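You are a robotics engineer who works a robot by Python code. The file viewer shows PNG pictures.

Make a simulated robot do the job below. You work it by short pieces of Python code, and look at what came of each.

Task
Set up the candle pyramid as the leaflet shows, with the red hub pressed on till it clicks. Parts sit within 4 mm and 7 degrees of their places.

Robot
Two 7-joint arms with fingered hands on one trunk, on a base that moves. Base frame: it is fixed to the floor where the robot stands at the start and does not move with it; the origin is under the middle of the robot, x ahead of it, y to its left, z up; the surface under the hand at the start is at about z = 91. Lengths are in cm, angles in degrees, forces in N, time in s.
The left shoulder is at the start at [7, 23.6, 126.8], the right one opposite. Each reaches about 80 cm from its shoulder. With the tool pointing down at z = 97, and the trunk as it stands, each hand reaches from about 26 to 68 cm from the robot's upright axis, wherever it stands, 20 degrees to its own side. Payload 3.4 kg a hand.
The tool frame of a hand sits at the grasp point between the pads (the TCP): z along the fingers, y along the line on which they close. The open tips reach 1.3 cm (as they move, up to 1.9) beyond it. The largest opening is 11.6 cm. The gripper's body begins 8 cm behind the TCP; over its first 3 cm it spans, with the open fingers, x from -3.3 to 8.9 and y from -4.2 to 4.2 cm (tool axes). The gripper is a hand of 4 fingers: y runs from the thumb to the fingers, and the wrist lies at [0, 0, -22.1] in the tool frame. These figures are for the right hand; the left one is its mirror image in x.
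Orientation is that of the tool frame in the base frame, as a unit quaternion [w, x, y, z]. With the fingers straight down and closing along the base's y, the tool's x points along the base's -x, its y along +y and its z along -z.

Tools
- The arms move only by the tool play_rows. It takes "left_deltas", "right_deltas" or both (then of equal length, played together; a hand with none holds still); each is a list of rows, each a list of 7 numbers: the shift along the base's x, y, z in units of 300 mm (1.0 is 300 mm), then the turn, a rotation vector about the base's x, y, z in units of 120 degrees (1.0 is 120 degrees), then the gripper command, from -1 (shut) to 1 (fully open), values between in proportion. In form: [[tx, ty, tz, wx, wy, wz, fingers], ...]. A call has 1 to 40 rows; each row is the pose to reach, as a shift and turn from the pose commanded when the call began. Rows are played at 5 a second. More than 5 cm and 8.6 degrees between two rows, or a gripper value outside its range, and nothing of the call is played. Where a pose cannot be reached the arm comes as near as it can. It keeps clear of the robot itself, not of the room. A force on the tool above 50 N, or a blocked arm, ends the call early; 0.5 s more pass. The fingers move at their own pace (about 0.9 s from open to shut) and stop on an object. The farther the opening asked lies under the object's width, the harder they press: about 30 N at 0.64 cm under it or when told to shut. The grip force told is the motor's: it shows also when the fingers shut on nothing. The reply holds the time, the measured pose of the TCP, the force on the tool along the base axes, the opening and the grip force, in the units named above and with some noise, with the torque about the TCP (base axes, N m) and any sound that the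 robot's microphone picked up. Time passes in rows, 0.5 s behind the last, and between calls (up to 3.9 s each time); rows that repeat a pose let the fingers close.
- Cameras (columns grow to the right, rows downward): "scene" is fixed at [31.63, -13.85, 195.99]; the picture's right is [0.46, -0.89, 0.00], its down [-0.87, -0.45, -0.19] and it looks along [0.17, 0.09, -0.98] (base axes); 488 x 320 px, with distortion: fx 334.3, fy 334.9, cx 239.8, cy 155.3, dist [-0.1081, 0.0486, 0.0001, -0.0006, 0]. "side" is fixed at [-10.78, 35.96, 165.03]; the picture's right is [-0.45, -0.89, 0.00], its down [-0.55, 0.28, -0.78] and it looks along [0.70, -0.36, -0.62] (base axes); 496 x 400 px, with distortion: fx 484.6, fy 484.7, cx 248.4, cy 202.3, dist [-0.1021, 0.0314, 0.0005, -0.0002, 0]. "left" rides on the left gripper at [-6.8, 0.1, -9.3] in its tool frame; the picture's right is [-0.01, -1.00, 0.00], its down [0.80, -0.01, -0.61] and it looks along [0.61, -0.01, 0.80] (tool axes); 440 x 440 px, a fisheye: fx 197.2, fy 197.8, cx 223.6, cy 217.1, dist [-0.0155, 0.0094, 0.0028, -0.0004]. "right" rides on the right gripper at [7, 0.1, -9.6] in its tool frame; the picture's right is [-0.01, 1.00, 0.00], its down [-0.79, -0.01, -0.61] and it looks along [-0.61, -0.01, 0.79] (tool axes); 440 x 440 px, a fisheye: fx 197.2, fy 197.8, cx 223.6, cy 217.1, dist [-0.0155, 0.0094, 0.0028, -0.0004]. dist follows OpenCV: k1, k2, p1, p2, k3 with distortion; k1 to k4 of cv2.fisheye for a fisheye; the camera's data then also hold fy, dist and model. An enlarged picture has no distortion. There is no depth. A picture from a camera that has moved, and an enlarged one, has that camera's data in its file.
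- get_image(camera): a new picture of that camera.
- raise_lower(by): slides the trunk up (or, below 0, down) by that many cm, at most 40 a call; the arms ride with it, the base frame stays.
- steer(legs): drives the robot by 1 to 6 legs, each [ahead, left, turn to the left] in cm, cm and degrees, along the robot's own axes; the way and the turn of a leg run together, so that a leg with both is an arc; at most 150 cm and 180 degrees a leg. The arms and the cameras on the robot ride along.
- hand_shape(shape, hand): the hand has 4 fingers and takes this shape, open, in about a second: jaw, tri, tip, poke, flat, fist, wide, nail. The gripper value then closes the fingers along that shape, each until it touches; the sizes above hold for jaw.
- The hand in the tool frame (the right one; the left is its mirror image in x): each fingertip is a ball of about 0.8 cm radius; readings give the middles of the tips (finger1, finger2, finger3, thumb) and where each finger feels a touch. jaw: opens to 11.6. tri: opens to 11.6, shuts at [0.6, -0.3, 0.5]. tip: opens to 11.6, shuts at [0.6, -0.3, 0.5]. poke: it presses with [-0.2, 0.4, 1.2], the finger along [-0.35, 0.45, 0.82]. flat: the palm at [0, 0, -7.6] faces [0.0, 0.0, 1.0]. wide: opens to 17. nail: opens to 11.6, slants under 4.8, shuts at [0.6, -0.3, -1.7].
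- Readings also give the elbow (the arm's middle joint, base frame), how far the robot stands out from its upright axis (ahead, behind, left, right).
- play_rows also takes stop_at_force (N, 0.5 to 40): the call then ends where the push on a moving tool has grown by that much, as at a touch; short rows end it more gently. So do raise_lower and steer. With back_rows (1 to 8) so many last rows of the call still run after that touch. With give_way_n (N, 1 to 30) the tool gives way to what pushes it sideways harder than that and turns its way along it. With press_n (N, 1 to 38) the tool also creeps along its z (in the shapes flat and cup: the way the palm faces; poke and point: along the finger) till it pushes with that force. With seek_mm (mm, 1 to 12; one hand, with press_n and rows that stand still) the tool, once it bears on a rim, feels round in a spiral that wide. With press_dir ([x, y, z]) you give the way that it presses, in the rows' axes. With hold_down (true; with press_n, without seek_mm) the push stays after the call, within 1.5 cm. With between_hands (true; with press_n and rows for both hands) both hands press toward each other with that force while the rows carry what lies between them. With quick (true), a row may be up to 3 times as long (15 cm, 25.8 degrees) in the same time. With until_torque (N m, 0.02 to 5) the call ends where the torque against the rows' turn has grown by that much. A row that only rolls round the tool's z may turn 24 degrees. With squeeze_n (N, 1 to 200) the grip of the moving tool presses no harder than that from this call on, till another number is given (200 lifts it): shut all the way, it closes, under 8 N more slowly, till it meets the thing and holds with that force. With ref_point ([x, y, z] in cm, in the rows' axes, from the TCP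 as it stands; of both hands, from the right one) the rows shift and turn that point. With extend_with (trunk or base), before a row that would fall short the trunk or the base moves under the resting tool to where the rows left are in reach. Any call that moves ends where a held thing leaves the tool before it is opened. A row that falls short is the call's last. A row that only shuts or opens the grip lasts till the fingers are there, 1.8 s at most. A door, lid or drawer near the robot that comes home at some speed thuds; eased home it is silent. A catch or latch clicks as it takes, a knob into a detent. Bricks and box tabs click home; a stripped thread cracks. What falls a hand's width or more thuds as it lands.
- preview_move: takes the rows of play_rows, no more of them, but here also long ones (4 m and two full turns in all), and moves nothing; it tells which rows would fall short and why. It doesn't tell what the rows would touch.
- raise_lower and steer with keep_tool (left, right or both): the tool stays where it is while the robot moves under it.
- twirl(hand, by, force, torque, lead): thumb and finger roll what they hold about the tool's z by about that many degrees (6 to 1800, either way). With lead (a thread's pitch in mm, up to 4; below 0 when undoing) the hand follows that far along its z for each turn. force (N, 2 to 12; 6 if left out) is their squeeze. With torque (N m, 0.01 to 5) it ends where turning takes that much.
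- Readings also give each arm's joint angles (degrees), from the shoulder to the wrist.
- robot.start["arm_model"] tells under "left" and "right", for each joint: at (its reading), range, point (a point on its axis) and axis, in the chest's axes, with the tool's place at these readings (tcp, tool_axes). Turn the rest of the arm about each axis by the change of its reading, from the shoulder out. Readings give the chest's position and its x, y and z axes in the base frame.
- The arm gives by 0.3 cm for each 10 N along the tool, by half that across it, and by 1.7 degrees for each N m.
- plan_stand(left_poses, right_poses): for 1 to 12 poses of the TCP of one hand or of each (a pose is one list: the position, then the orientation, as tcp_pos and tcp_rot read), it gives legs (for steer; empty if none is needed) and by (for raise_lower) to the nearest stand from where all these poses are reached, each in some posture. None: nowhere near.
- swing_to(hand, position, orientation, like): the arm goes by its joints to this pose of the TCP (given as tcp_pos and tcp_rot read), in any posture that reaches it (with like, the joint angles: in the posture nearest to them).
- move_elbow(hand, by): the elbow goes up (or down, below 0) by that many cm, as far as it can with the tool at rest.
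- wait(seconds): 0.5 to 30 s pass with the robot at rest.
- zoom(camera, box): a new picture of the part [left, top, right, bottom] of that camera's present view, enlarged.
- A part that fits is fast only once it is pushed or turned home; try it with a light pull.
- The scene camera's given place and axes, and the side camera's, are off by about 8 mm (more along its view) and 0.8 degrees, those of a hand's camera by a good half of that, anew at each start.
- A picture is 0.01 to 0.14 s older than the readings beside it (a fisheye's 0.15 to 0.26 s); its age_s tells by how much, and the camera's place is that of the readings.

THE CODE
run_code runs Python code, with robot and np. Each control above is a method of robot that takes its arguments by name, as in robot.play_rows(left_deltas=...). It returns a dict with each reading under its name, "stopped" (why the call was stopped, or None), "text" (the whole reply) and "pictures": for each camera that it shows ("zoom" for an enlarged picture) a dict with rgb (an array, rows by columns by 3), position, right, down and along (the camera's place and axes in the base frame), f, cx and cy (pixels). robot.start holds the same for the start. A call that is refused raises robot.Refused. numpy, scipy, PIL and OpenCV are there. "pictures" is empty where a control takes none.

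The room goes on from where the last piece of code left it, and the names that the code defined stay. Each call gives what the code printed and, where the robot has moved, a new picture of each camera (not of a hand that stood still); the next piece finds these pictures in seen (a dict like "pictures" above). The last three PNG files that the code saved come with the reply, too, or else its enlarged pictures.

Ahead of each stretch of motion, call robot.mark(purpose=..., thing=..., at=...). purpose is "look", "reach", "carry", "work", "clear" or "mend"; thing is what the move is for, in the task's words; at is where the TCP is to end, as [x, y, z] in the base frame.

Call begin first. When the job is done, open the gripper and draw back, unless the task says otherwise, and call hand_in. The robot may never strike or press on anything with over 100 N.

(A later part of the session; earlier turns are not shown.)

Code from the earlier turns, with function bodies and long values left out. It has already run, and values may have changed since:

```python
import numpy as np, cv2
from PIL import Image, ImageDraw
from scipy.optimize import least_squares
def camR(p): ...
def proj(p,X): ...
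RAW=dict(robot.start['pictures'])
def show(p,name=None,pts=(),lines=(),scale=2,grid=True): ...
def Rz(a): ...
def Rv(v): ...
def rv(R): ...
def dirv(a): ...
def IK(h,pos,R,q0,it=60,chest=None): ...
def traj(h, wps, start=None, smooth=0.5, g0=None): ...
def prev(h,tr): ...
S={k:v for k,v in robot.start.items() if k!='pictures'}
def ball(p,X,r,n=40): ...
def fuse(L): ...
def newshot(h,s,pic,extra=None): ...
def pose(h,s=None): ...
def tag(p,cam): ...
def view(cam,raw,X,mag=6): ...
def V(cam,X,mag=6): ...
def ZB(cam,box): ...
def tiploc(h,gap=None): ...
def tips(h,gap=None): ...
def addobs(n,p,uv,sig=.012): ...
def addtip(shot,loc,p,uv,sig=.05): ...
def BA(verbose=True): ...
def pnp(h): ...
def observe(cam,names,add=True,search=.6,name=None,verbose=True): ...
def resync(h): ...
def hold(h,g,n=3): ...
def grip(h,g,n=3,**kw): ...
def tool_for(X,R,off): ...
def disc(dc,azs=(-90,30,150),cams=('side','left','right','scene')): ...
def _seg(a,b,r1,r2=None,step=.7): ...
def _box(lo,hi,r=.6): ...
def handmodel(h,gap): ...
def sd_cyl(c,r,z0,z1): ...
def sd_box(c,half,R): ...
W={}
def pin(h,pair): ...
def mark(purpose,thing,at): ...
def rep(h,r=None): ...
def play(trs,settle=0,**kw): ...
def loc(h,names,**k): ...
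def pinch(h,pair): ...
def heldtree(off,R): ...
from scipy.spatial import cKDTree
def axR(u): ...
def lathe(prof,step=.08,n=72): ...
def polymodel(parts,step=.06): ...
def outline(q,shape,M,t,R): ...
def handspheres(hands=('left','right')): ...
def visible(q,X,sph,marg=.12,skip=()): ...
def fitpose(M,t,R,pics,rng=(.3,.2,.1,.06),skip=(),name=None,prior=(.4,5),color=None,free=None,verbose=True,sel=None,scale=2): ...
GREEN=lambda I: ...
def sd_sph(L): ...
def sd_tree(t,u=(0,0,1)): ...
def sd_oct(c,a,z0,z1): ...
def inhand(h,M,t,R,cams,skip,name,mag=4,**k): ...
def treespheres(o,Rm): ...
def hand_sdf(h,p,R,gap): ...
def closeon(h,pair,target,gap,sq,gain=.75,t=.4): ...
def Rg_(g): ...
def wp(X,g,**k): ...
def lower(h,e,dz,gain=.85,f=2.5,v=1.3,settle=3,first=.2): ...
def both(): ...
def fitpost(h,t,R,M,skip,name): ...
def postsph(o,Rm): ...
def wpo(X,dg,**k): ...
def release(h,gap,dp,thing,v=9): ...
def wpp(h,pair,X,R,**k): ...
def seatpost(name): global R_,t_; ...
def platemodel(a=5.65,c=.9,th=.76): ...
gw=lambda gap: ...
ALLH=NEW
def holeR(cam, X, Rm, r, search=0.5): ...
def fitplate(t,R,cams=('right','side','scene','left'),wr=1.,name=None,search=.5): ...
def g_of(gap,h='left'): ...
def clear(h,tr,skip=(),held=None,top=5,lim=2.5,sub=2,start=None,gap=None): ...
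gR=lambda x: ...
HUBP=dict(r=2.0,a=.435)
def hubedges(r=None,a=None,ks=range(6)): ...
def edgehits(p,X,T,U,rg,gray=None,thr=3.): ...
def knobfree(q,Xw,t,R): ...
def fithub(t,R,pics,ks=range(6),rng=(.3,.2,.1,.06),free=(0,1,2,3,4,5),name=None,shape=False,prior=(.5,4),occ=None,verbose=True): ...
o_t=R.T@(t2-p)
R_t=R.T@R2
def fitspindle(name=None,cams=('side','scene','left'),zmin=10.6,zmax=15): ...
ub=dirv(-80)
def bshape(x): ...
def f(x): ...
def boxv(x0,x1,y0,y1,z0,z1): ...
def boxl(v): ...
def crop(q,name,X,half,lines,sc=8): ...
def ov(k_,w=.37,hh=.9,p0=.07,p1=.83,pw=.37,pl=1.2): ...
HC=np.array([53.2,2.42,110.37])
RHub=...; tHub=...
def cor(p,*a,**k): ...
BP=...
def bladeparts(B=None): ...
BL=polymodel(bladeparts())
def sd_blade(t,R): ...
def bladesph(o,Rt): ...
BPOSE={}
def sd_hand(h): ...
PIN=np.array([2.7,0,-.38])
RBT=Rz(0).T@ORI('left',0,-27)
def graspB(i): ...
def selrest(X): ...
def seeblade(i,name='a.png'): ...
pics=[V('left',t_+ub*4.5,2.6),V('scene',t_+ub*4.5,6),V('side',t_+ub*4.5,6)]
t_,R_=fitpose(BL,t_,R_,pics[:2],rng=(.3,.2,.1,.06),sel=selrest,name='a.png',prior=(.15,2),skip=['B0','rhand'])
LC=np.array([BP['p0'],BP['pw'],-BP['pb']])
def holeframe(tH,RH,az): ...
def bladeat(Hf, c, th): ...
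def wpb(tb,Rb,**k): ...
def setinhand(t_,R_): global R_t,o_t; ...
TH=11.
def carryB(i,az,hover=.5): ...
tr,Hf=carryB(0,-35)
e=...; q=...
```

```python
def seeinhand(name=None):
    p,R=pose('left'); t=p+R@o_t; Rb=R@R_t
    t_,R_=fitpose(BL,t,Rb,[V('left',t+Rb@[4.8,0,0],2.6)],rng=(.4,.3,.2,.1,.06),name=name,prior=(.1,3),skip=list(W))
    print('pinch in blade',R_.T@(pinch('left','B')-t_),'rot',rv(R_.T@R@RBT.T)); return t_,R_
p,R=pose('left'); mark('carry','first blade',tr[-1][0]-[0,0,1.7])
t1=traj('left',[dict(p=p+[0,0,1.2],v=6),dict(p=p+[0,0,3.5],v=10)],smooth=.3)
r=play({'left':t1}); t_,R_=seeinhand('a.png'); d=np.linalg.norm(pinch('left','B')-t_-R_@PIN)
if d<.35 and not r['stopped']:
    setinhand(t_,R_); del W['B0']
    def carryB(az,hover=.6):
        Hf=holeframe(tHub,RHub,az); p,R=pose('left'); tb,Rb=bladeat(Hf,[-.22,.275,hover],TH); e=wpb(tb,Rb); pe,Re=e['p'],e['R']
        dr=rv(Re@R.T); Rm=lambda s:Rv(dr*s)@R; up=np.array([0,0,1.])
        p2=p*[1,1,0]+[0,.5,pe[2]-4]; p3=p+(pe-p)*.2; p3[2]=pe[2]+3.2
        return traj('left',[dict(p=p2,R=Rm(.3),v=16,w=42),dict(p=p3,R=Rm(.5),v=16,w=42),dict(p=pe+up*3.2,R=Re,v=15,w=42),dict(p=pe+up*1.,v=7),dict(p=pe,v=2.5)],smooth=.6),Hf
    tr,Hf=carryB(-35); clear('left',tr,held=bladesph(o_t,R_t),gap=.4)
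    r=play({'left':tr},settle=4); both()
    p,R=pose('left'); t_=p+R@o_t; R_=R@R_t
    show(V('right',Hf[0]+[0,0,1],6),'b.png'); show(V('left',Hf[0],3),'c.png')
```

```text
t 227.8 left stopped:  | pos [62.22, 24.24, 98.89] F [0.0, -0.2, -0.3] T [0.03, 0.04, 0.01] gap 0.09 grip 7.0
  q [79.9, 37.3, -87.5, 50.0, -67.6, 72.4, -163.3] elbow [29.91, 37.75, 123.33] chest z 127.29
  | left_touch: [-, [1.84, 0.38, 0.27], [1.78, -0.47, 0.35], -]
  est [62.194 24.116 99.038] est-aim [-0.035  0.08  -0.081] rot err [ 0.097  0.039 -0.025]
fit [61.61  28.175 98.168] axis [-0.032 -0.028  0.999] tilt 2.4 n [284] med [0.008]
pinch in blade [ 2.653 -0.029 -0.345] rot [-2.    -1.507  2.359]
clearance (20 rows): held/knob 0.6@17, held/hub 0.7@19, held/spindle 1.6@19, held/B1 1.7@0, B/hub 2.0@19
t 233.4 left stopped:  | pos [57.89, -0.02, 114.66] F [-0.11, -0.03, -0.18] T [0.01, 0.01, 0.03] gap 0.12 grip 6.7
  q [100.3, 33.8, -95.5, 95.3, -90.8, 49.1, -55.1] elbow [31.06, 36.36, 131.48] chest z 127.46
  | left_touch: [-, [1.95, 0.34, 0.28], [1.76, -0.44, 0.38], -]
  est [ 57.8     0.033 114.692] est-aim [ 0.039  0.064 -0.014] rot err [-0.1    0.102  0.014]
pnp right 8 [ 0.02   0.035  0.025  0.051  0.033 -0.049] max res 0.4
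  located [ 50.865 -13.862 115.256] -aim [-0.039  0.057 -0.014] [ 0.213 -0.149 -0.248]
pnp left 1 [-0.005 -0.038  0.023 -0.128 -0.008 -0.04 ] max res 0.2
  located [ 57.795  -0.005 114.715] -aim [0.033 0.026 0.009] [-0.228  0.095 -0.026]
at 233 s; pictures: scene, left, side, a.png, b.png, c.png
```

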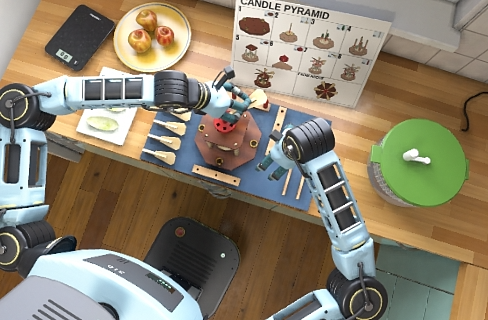

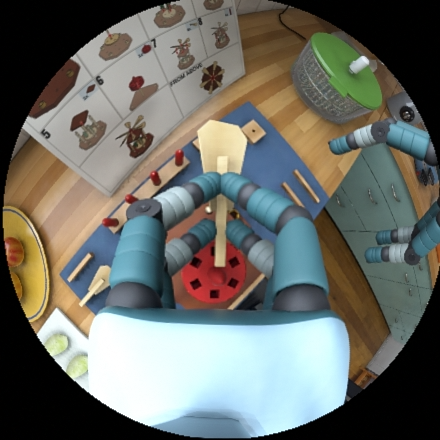

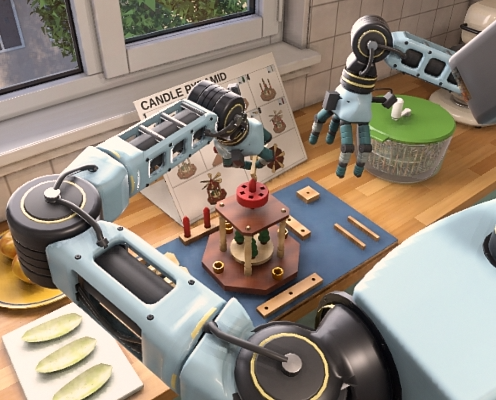

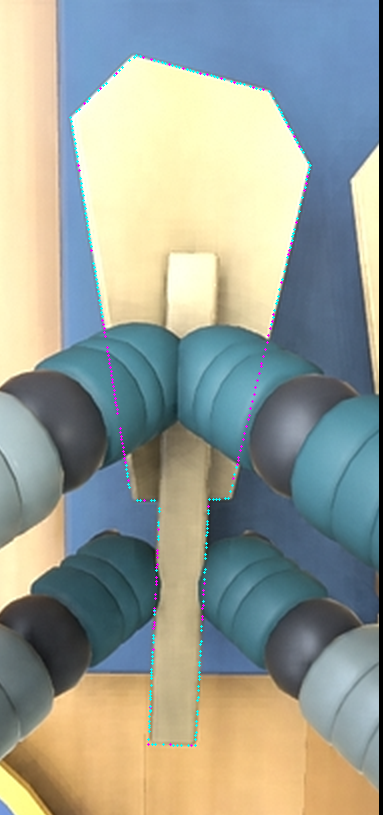

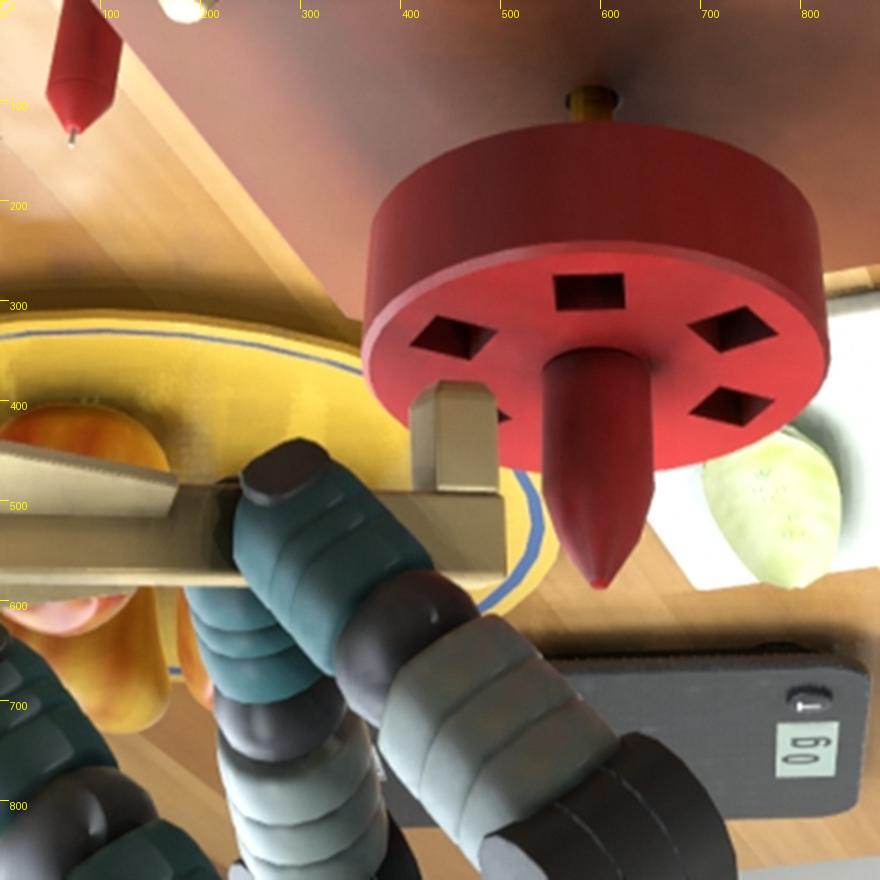

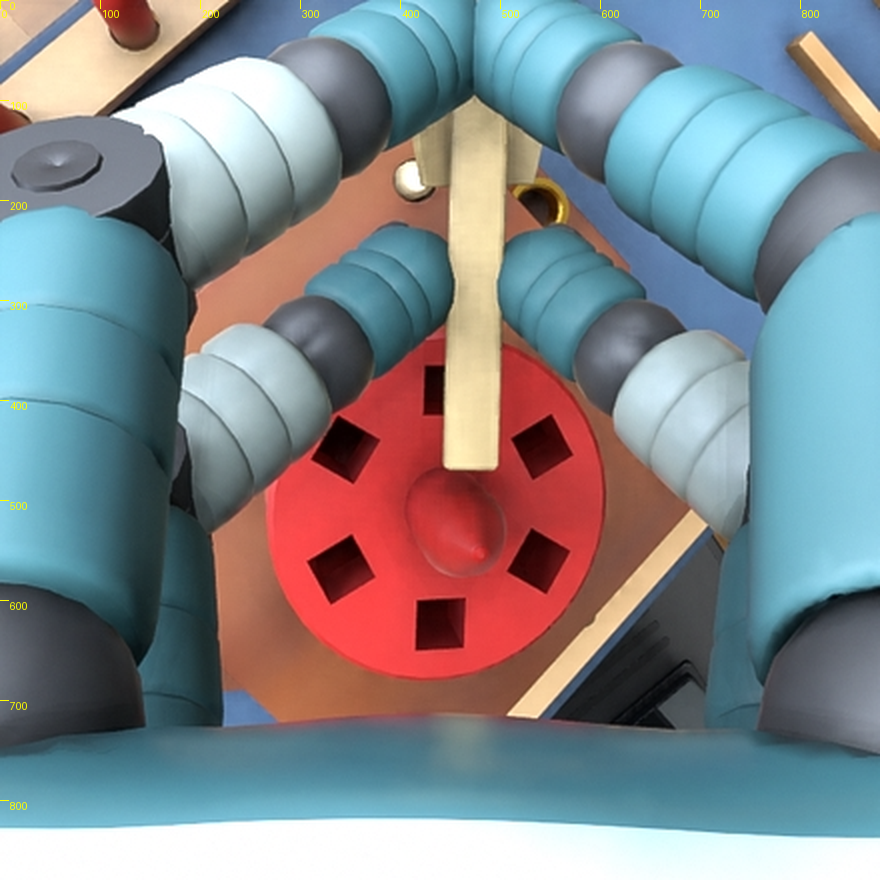

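```python
def maskocc(models):
    def occ(q,Xw):
        ok=np.ones(len(Xw),bool); uv=proj(q,Xw)
        for M,t,R in models:
            for v in M['parts']:
                hull=cv2.convexHull(proj(q,v@R.T+t).astype(np.float32))
                ok&=np.array([cv2.pointPolygonTest(hull,(float(u[0]),float(u[1])),True)<-3 for u in uv])
        return ok
    return occ
def alignto(p,t,R,occ=None,ks=range(6)):
    q=dict(cor(p)); X,T,U,K=hubedges(ks=ks); Xw=X@R.T+t; sph=handspheres(); n_=0
    for rg in(.15,.06):
        pp=dict(p,q=q); ok,uv,n,k,w=edgehits(pp,Xw,T@R.T,U@R.T,rg); ok&=knobfree(q,Xw,t,R)&visible(q,Xw,sph,skip=list(W))
        if occ is not None: ok&=occ(q,Xw)
        n_=ok.sum()
        if n_<12: return None
        def mk(x):
            d=t-q['position']; d/=np.linalg.norm(d); e1=np.cross(d,q['down']); e1/=np.linalg.norm(e1); e2=np.cross(d,e1); Q=Rv(e1*x[0]+e2*x[1])
            return dict(q,right=Q@q['right'],down=Q@q['down'],along=Q@q['along'])
        s=least_squares(lambda x:((proj(mk(x),Xw[ok])-uv[ok])*n[ok]).sum(1)/k*w[ok]/.015,np.zeros(2),loss='cauchy',f_scale=rg/.06); q=mk(s.x)
    return dict(p,q=q)
MOUNTED=[]
def seeboth(t,Rb,az,name='a.png',cams=('right','left','side','scene'),hubname=None,rng=(.3,.2,.1,.06)):
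    global tHub,RHub
    Hf=holeframe(tHub,RHub,az); c=HC+dirv(az)*1.5+[0,0,.8]
    pics=[V(cm,c,{'right':6,'left':3}.get(cm,6)) for cm in cams]
    occ=maskocc([(BL,t,Rb)]+[(BL,tHub+RHub@a,RHub@b) for a,b in MOUNTED])
    tHub,RHub=fithub(tHub,RHub,pics,occ=occ,name=hubname,prior=(.3,2)); Hf=holeframe(tHub,RHub,az)
    al=[alignto(p,tHub,RHub,occ) for p in pics]
    use=[p for p in al if p is not None]
    # wider views for the paddle, with the same small turn of the camera
    for p0,pa,mg in zip(pics,al,[{'right':4,'left':2.6}.get(cm) for cm in cams]):
        if pa is not None and mg:
            pw=V(p0['cam'],t+Rb@[7,0,0],mg); q=dict(cor(pw)); Q=camR(pa['q'])@camR(cor(p0)).T
            use.append(dict(pw,q=dict(q,right=Q@q['right'],down=Q@q['down'],along=Q@q['along'])))
    t_,R_=fitpose(BL,t,Rb,use,rng=rng,name=None,prior=(.3,4),skip=[w for w in W if w not in('hub','knob')])
    pg=Hf[1].T@(t_+R_@PEGB-Hf[0]); rr=rv(Hf[1].T@R_); print('peg end in hole frame',pg,'rot',rr,'| pinch in blade',R_.T@(pinch('left','B')-t_))
    if name:
        ims=[crop(p,None,Hf[0]+[0,0,1],int(2.3*p['q']['f']/np.linalg.norm(Hf[0]-p['q']['position'])),[l@R_.T+t_ for l in BLINES]+[np.array([[1,1,0],[1,-1,0],[-1,-1,0],[-1,1,0],[1,1,0]])*.425@Hf[1].T+Hf[0]],4) for p in al if p is not None]
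        H=max(a.shape[0] for a in ims); Image.fromarray(np.hstack([np.pad(a,((0,H-a.shape[0]),(0,4),(0,0))) for a in ims])).save(name)
    return t_,R_,Hf,pg,rr
def pegv(B):
    c=(B['p0']+B['p1'])/2; a=(B['p1']-B['p0'])/2
    return np.array([(c+sx*(a-d),sy*(B['pw']-d),z) for d,z in((0,-B['h']),(0,-B['pb']+B['cl']),(B['cw'],-B['pb'])) for sx,sy in((1,1),(1,-1),(-1,-1),(-1,1))])
def rebuild():
    global BL,BLINES,PEGB
    P=bladeparts(); P[1]=pegv(BP); BL=polymodel(P); v=P[1]
    BLINES=boxl(P[0])+[v[[4,5,6,7,4]],v[[8,9,10,11,8]]]+[v[[j,j+4,j+8]] for j in range(4)]; PEGB=np.array([(BP['p0']+BP['p1'])/2,0,-BP['pb']])
BP.update(cl=.25,cw=.1,pb=2.15); rebuild()
t_,R_,Hf,pg,rr=seeboth(t_,R_,-35,hubname='b.png')
q=V('right',Hf[0]+[0,0,1],6); crop(q,'c.png',t_+R_@[.45,0,-1.3],55,[],8);
```

```text
hub [ 53.197   2.442 110.383] axis [0.    0.002 1.   ] yaw 24.41 r,a 1.997 0.425 n [99, 44, 120, 66] med [0.005, 0.033, 0.007, 0.006]
fit [ 54.365   1.909 113.204] axis [-0.04   0.271  0.962] tilt 15.9 n [159, 147, 82, 112, 117, 181] med [0.013, 0.008, 0.012, 0.017, 0.012, 0.018]
peg end in hole frame [ 0.115 -0.161  0.835] rot [-11.466 -10.888   1.231] | pinch in blade [ 2.703  0.046 -0.512]
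at 233 s; pictures: c.png
```

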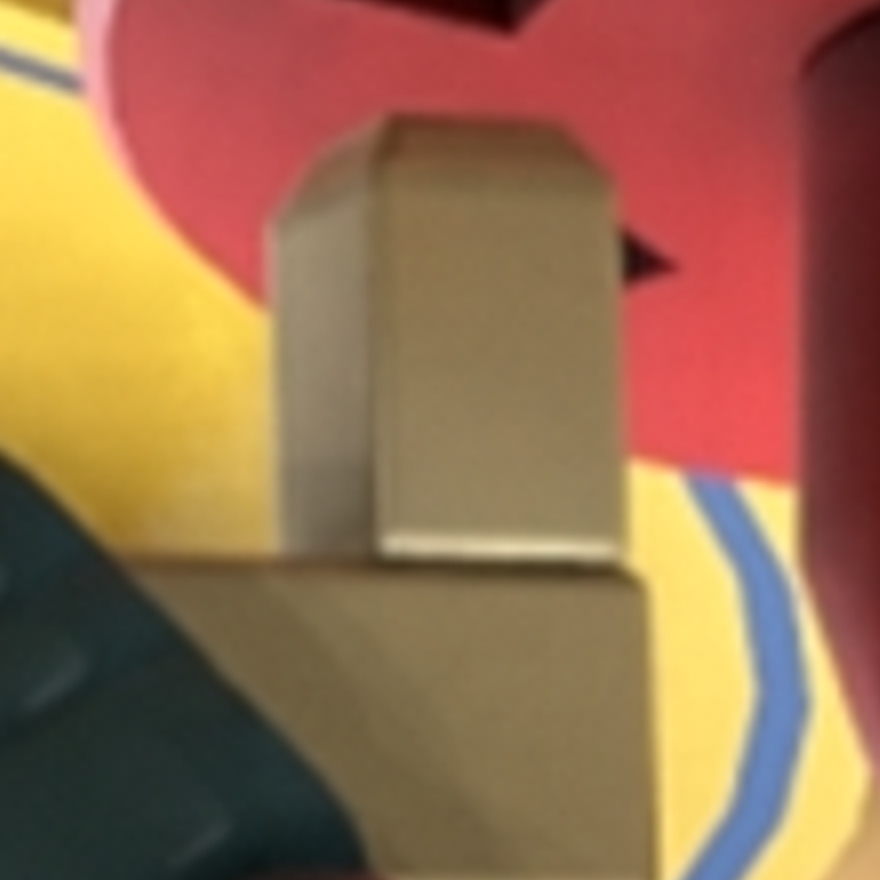

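```python
for f_ in('b.png','a.png'): im=Image.open(f_); im.load(); im.save('x_'+f_)
q=alignto(V('right',Hf[0]+[0,0,1],6),tHub,RHub,maskocc([(BL,t_,R_)])); crop(q,'c.png',t_+R_@[.45,0,-1.2],62,[l@R_.T+t_ for l in BLINES],8);
```

```text
at 233 s; pictures: c.png
```

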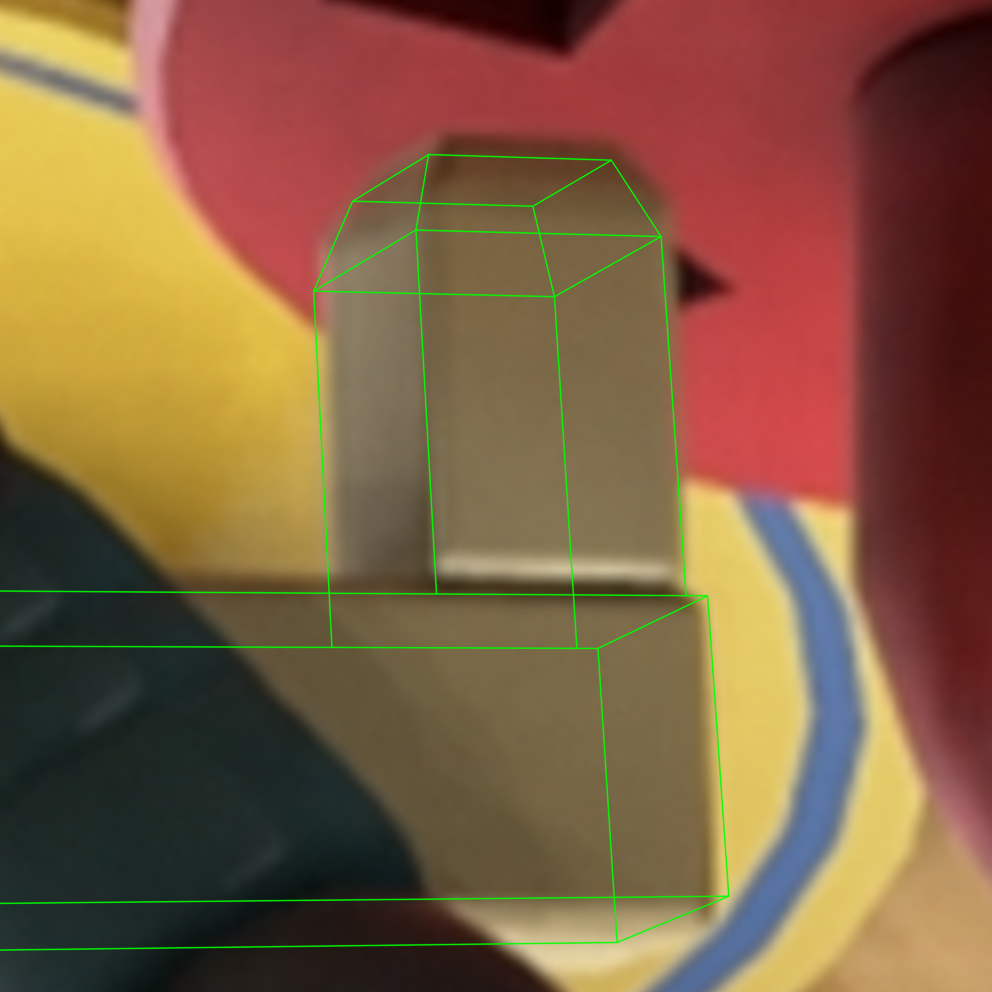

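```python
from scipy.spatial import ConvexHull
def allparts(B):
    P=bladeparts(B); P[1]=pegv(B); return P
def topo(P,step=.06):
    E=[]
    for k_,v in enumerate(P):
        h=ConvexHull(v,qhull_options='Qt')
        for i,(s,nb) in enumerate(zip(h.simplices,h.neighbors)):
            for j in range(3):
                if nb[j]>i and h.equations[i,:3]@h.equations[nb[j],:3]<.9999:
                    a,b=np.delete(s,j)
                    for l in np.linspace(0,1,max(int(np.linalg.norm(v[b]-v[a])/step),1)+1): E.append((a+sum(map(len,P[:k_])),b+sum(map(len,P[:k_])),l))
    E=np.array(E); return E[:,0].astype(int),E[:,1].astype(int),E[:,2:]
def refineshape(sets,keys,rng=(.15,.1,.06,.05)):
    B=dict(BP); sets=[list(s) for s in sets]
    for rg in rng:
        P=allparts(B); ia,ib,lam=topo(P); pts=lambda B_:(lambda v:v[ia]*(1-lam)+v[ib]*lam)(np.vstack(allparts(B_))); M=dict(pts=pts(B),parts=P); kd=cKDTree(M['pts']); D=[]
        for si,(t,R,pics,sph) in enumerate(sets):
            for p in pics:
                q=cor(p); g=cv2.GaussianBlur(cv2.cvtColor(p['rgb'].astype(np.float32)/255,cv2.COLOR_RGB2Lab),(0,0),.8)
                X,N,_=outline(q,g.shape,M,t,R)
                if not len(X): continue
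                v=visible(q,X@R.T+t,sph,marg=.2,skip=[w for w in W if w not in('hub','knob')]); X=X[v]; N=N[v]
                if not len(X): continue
                uv=proj(q,X@R.T+t); k=q['f']/((t-q['position'])@camR(q)[:,2]); w=max(rg*k,2.); s=np.arange(-w-1,w+1.01,.25)
                Pp=(uv[:,None]+N[:,None]*s[None,:,None]).astype(np.float32); I=cv2.remap(g,Pp[...,0],Pp[...,1],cv2.INTER_LINEAR)
                E=np.linalg.norm(I[:,8:]-I[:,:-8],axis=2); s=s[4:-4]; j=np.argmax(E*np.exp(-.5*(s/w)**2),1); e=E[np.arange(len(j)),j]; ok=(e>4)&(j>0)&(j<len(s)-1)
                D.append((si,q,kd.query(X[ok])[1],N[ok],(uv+N*s[j][:,None])[ok],k,np.minimum(e[ok]/12,1)))
        def f(x,split=False):
            B_=dict(B); 
            for kk,d in zip(keys,x): B_[kk]=B[kk]+d*(10 if kk=='phi' else 1)
            Xs=pts(B_); PS=[(s[0]+x[len(keys)+6*i:][:3],s[1]@Rv(x[len(keys)+6*i+3:][:3])) for i,s in enumerate(sets)]
            out=[((proj(q,Xs[ix]@PS[si][1].T+PS[si][0])-uv)*N).sum(1)/k*w/.02 for si,q,ix,N,uv,k,w in D if len(ix)]
            if split: return out,B_,PS
            return np.concatenate(out+[np.array([(B_[kk]-BP[kk])/(1.5 if kk=='phi' else .1) for kk in keys])])
        s_=least_squares(f,np.zeros(len(keys)+6*len(sets)),loss='cauchy',f_scale=max(rg/.06,1)); out,B,PS=f(s_.x,True)
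        for s,ps in zip(sets,PS): s[0],s[1]=ps
    print({k:round(float(v),3) for k,v in B.items()},[round(float(np.median(np.abs(o))*.02),3) for o in out]); return B,PS
def alignedviews(t,Rb,az,cams=('right','left','side','scene')):
    c=HC+dirv(az)*1.5+[0,0,.8]; occ=maskocc([(BL,t,Rb)]+[(BL,tHub+RHub@a,RHub@b) for a,b in MOUNTED]); use=[]
    for cm in cams:
        p0=V(cm,c,{'right':6,'left':3}.get(cm,6)); pa=alignto(p0,tHub,RHub,occ)
        if pa is None: continue
        use.append(pa); mg={'right':4,'left':2.6}.get(cm)
        if mg:
            pw=V(cm,t+Rb@[7,0,0],mg); q=dict(cor(pw)); Q=camR(pa['q'])@camR(cor(p0)).T
            use.append(dict(pw,q=dict(q,right=Q@q['right'],down=Q@q['down'],along=Q@q['along'])))
    return use
use=alignedviews(t_,R_,-35); SET1=(t_+R_@[0,0,.08],R_,use,handspheres())
BP.update(h=.98,pb=2.3,cl=.2,cw=.12,z0=-.06)
B,PS=refineshape([SET1],['w','h','p0','p1','pw','pb','cl','cw','phi','z0','th','r0','u0','r1','u1','r2','u2'])
BP.update(B); rebuild(); t_,R_=PS[0]
crop(use[0],'c.png',t_+R_@[.45,0,-1.2],62,[l@R_.T+t_ for l in BLINES],8)
pv=allparts(BP)[2]; PADL=[pv[[0,4,8,10,6,2,0]],pv[[1,5,9,11,7,3,1]]]
ims=[crop(u,None,t_+R_@[4,0,-.5],190,[l@R_.T+t_ for l in BLINES+PADL],2) for u in (use[1],use[4],use[5])]
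H=max(a.shape[0] for a in ims); Image.fromarray(np.hstack([np.pad(a,((0,H-a.shape[0]),(0,4),(0,0))) for a in ims])).save('b.png')
```

```text
{'s0': -0.02, 's1': 7.94, 'w': 0.377, 'h': 0.949, 'p0': 0.05, 'p1': 0.846, 'pw': 0.401, 'pb': 2.323, 'phi': 26.186, 'z0': 0.154, 'th': 0.359, 'r0': 4.017, 'u0': 0.817, 'r1': 9.623, 'u1': 1.991, 'r2': 10.649, 'u2': 1.075, 'cl': 0.207, 'cw': 0.13} [0.004, 0.008, 0.007, 0.009, 0.007, 0.016]
at 233 s; pictures: c.png
```

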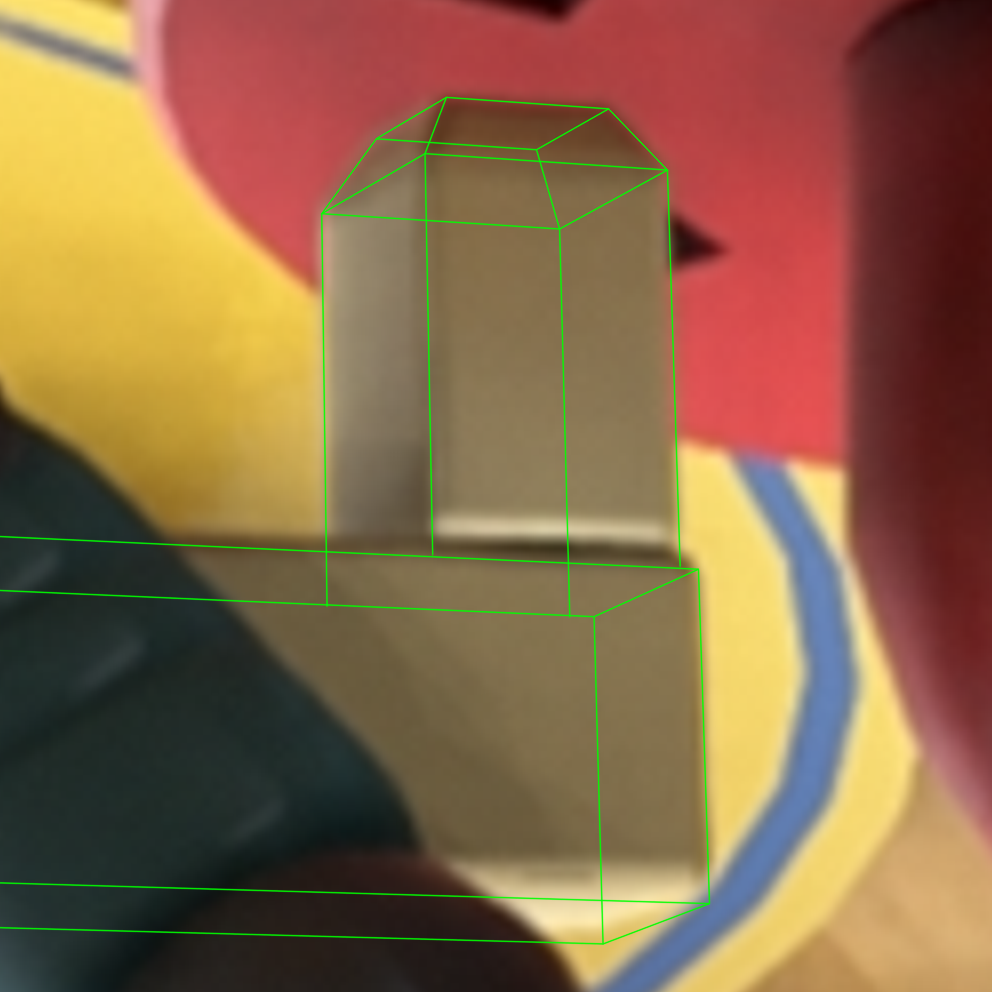

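```python
def pegat(Hf,c,rot=(0,0,0)):
    Rb=Hf[1]@Rv(rot); return Hf[0]+Hf[1]@np.array(c,float)-Rb@PEGB,Rb
Hf=holeframe(tHub,RHub,-35); print(Hf[1].T@(t_+R_@PEGB-Hf[0]),rv(Hf[1].T@R_))
setinhand(t_,R_)
tr=traj('left',[wpb(*pegat(Hf,[0,0,.45]),w=20),wpb(*pegat(Hf,[0,0,.2]),v=1.3)],smooth=.3)
r=play({'left':tr},settle=3); both()
p,R=pose('left'); t_,R_,Hf,pg,rr=seeboth(p+R@o_t,R@R_t,-35,name='a.png')
im=Image.open('a.png'); print(im.size); im.thumbnail((1600,1600)); im.save('a.png')
```

```text
[ 0.088 -0.201  0.78 ] [-12.164  -8.76    1.21 ]
t 235.4 left stopped:  | pos [57.73, -0.8, 113.86] F [0.15, -0.12, -0.14] T [0.02, -0.03, -0.02] gap 0.12 grip 7.6
  q [104.7, 23.6, -98.7, 88.8, -92.2, 60.9, -55.7] elbow [32.35, 32.11, 133.31] chest z 127.46
  | left_touch: [-, [1.91, 0.37, 0.33], [1.89, -0.38, 0.41], -]
  est [ 57.781  -0.746 113.752] est-aim [-0.029 -0.01   0.025] rot err [0.115 0.107 0.191]
pnp right 8 [ 0.027  0.043  0.023  0.064  0.034 -0.042] max res 0.4
  located [ 50.867 -13.884 115.25 ] -aim [-0.037  0.035 -0.02 ] [ 0.232 -0.147 -0.243]
pnp left 3 [-0.033 -0.003  0.008  0.001  0.11   0.12 ] max res 1.0
  located [ 57.748  -0.749 113.76 ] -aim [-0.061 -0.013  0.033] [0.116 0.217 0.311]
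hub [ 53.199   2.439 110.38 ] axis [0.001 0.003 1.   ] yaw 24.34 r,a 1.997 0.425 n [88, 55, 120, 36] med [0.005, 0.023, 0.005, 0.008]
fit [ 54.408   1.515 112.864] axis [0.017 0.019 1.   ] tilt 1.5 n [151, 166, 76, 113, 118, 237] med [0.012, 0.005, 0.017, 0.04, 0.009, 0.01]
peg end in hole frame [-0.034 -0.1    0.158] rot [-1.292  0.194  0.675] | pinch in blade [ 2.653  0.025 -0.452]
(2232, 712)
at 235 s; pictures: scene, left, side, a.png
```

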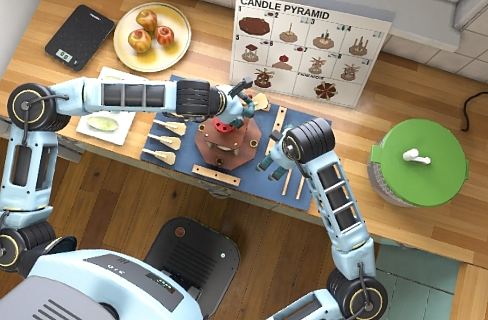

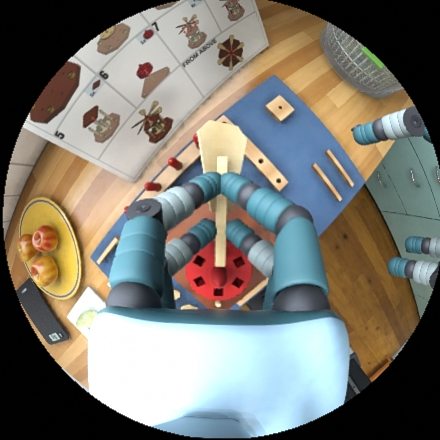

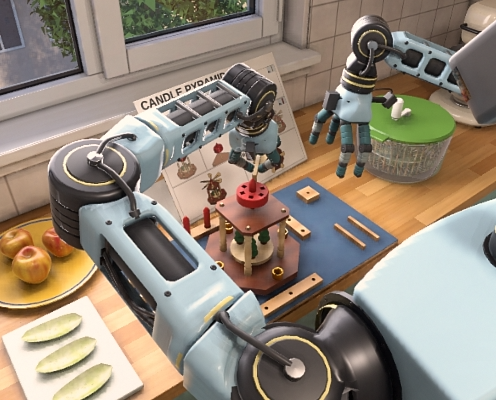

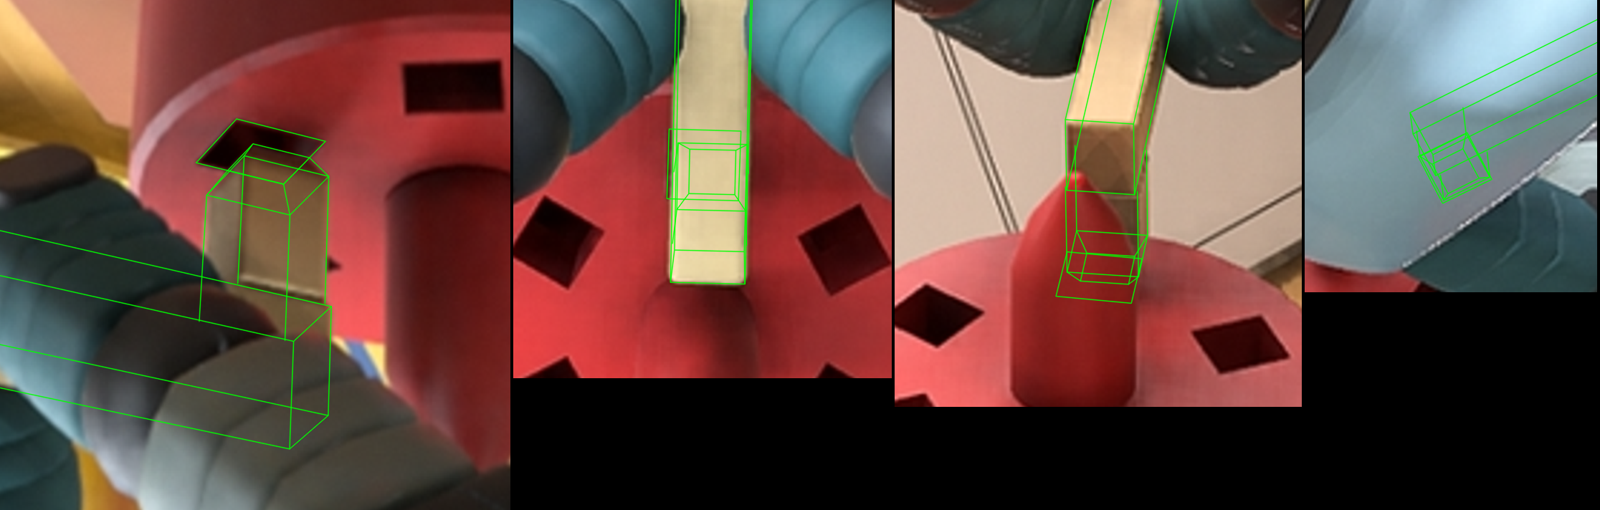

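```python
def savefit(name):
    im=Image.open(name); im.thumbnail((1500,1500)); im.save(name)
def insertB(az,gain=.9,depth=1.37):
    global t_,R_,Hf,pg,rr
    setinhand(t_,R_); c=pg*(1-gain); ro=rr*(1-gain)
    tr=traj('left',[wpb(*pegat(Hf,[c[0],c[1],min(pg[2]-.05,.2)],ro),t=.45),wpb(*pegat(Hf,[c[0],c[1],-depth],ro),v=1.2)],smooth=.2)
    r=play({'left':tr},settle=3,stop_at_force=2.5); both()
    p,R=pose('left'); t=p+R@o_t; Rb=R@R_t
    t_,R_,Hf,pg,rr=seeboth(t,Rb,az,name='a.png'); savefit('a.png'); return r
r=insertB(-35)
show(V('right',Hf[0]+[0,0,.5],6),'b.png')
```

```text
t 238.2 left stopped:  | pos [57.84, -0.8, 112.29] F [-0.13, 0.45, 0.42] T [0.01, -0.02, 0.0] gap 0.12 grip 7.2
  q [105.4, 23.2, -101.6, 89.5, -92.8, 58.3, -55.2] elbow [32.85, 31.79, 133.57] chest z 126.96
  | left_touch: [-, [1.88, 0.45, 0.33], [1.8, -0.34, 0.4], -]
  est [ 57.758  -0.792 112.251] est-aim [ 0.002 -0.015  0.006] rot err [-0.054 -0.075 -0.004]
pnp right 8 [ 0.024  0.034  0.025  0.06   0.038 -0.046] max res 0.4
  located [ 50.864 -13.888 115.251] -aim [-0.04   0.032 -0.019] [ 0.228 -0.144 -0.245]
pnp left 4 [ 0.035 -0.056  0.016 -0.118 -0.075  0.058] max res 0.4
  located [ 57.793  -0.849 112.267] -aim [ 0.036 -0.072  0.023] [-0.172 -0.15   0.054]
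hub [ 53.197   2.397 110.384] axis [ 0.004 -0.002  1.   ] yaw 24.40 r,a 1.997 0.425 n [72, 85, 120, 10] med [0.006, 0.017, 0.007, 0.007]
fit [ 54.542   1.49  111.383] axis [ 0.018 -0.047  0.999] tilt 2.9 n [89, 160, 23, 121, 224] med [0.011, 0.009, 0.031, 0.011, 0.012]
peg end in hole frame [-0.019  0.108 -1.332] rot [ 1.62   2.153 -0.371] | pinch in blade [ 2.649 -0.026 -0.371]
at 238 s; pictures: scene, left, side, a.png, b.png
```

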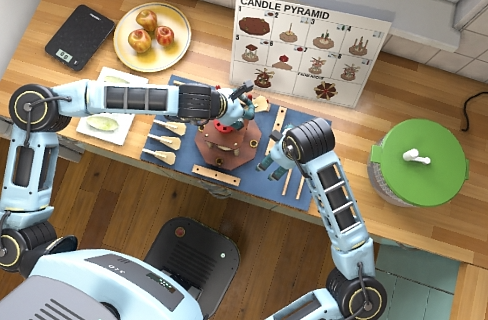

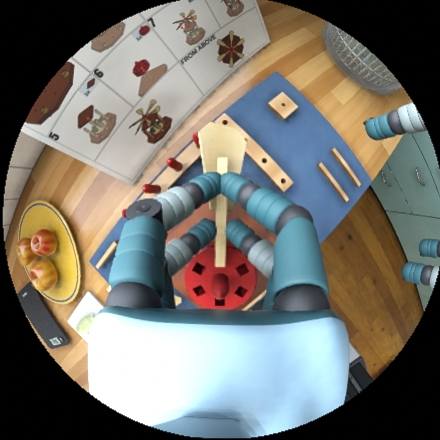

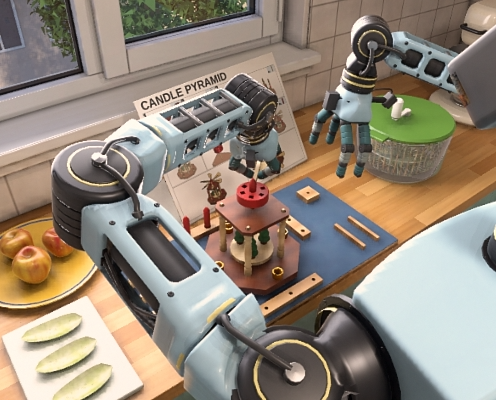

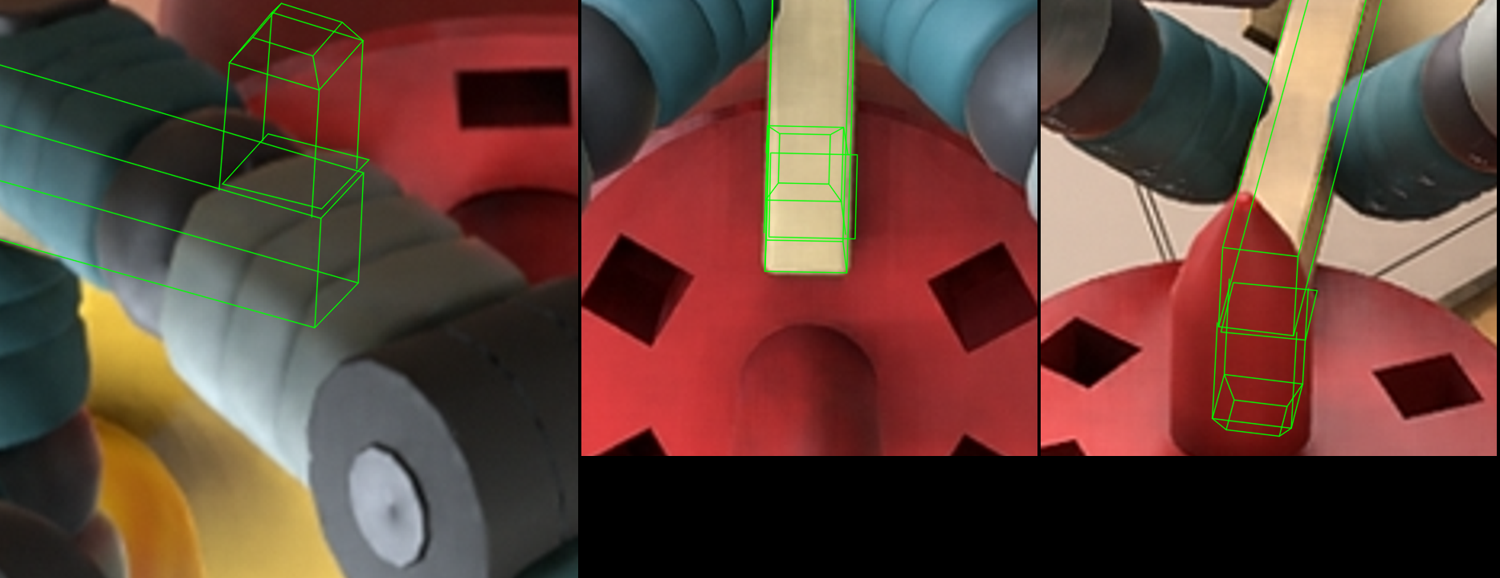

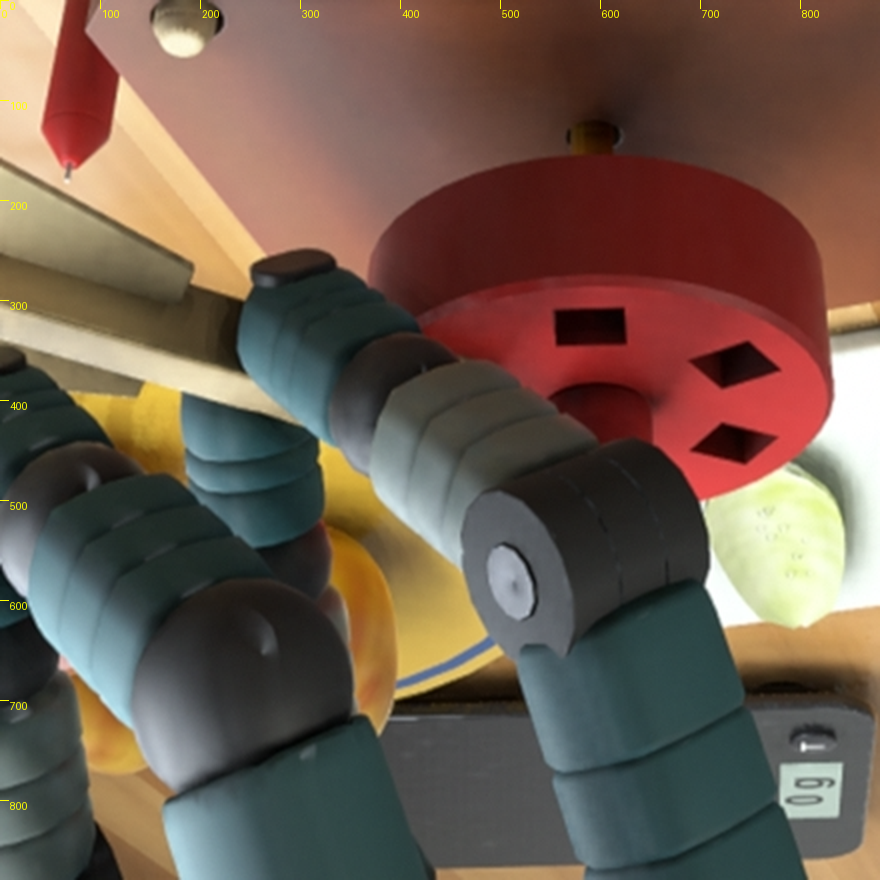

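```python
def seemounted(azs,name='b.png',cams=('right','scene','side')):
    global tHub,RHub,MOUNTED
    pics=[V(cm,HC+[0,0,.5],6) for cm in cams]
    occ=maskocc([(BL,tHub+RHub@a,RHub@b) for a,b in MOUNTED])
    tHub,RHub=fithub(tHub,RHub,pics,occ=occ,prior=(.3,2))
    for j in azs:
        a,b=MOUNTED[j]; t=tHub+RHub@a; Rb=RHub@b; az=np.degrees(np.arctan2(Rb[1,0],Rb[0,0])); Hf=holeframe(tHub,RHub,az)
        pv=[V(cm,t+Rb@[5,0,0],{'right':3.5,'left':2.6}.get(cm,6)) for cm in cams]
        t_,R_=fitpose(BL,t,Rb,pv,rng=(.3,.2,.1,.06),name=name,prior=(.15,3),skip=[w for w in W if w not in('hub','knob') and not(w[0]=='M' and w!='M%d'%j)],sel=lambda X:X[:,2]>-.96-(X[:,0]>4)*2,verbose=False)
        print('blade',j,'az %.1f'%az,'top end in hole frame',Hf[1].T@(t_-Hf[0]),'rot',rv(Hf[1].T@R_)); MOUNTED[j]=(RHub.T@(t_-tHub),RHub.T@R_)
    for j,(a,b) in enumerate(MOUNTED): W['M%d'%j]=sd_blade(tHub+RHub@a,RHub@b)
    if name and len(azs): savefit(name)
def seated(Hf):
    t,Rb=pegat(Hf,[-.02,0,-1.33],[0,2,0]); MOUNTED.append((RHub.T@(t-tHub),RHub.T@Rb)); W['M%d'%(len(MOUNTED)-1)]=sd_blade(t,Rb)
seated(Hf)
r=release('left',2.0,[0,0,4.2],'first blade'); loc('left',ALLH)
seemounted([0]); show(V('right',HC+dirv(-35)*3,4),'a.png')
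```

```text
clearance (4 rows): B/M0 0.6@0, A/M0 1.0@0, B/hub 1.0@0
t 240.5 left stopped:  | pos [57.8, -0.85, 116.47] F [0.5, 0.2, 0.6] T [0.02, -0.02, -0.01] gap 2.09 grip 0.0
  q [108.6, 23.1, -98.4, 87.9, -88.8, 62.7, -57.5] elbow [31.93, 31.66, 135.02] chest z 126.96
  est [ 57.754  -0.856 116.467] est-aim [-0.039 -0.008 -0.001] rot err [ 0.061  0.04  -0.051]
pnp left 7 [-0.053 -0.004 -0.069  0.004  0.052  0.039] max res 0.6
  located [ 57.701  -0.86  116.398] -aim [-0.092 -0.012 -0.069] [ 0.065  0.092 -0.012]
hub [ 53.192   2.432 110.395] axis [0.001 0.002 1.   ] yaw 24.37 r,a 1.997 0.425 n [79, 58, 120] med [0.006, 0.013, 0.004]
blade 0 az -35.6 top end in hole frame [-0.416  0.021  1.058] rot [ 0.428  2.987 -0.28 ]
at 240 s; pictures: scene, left, side, b.png, a.png
```

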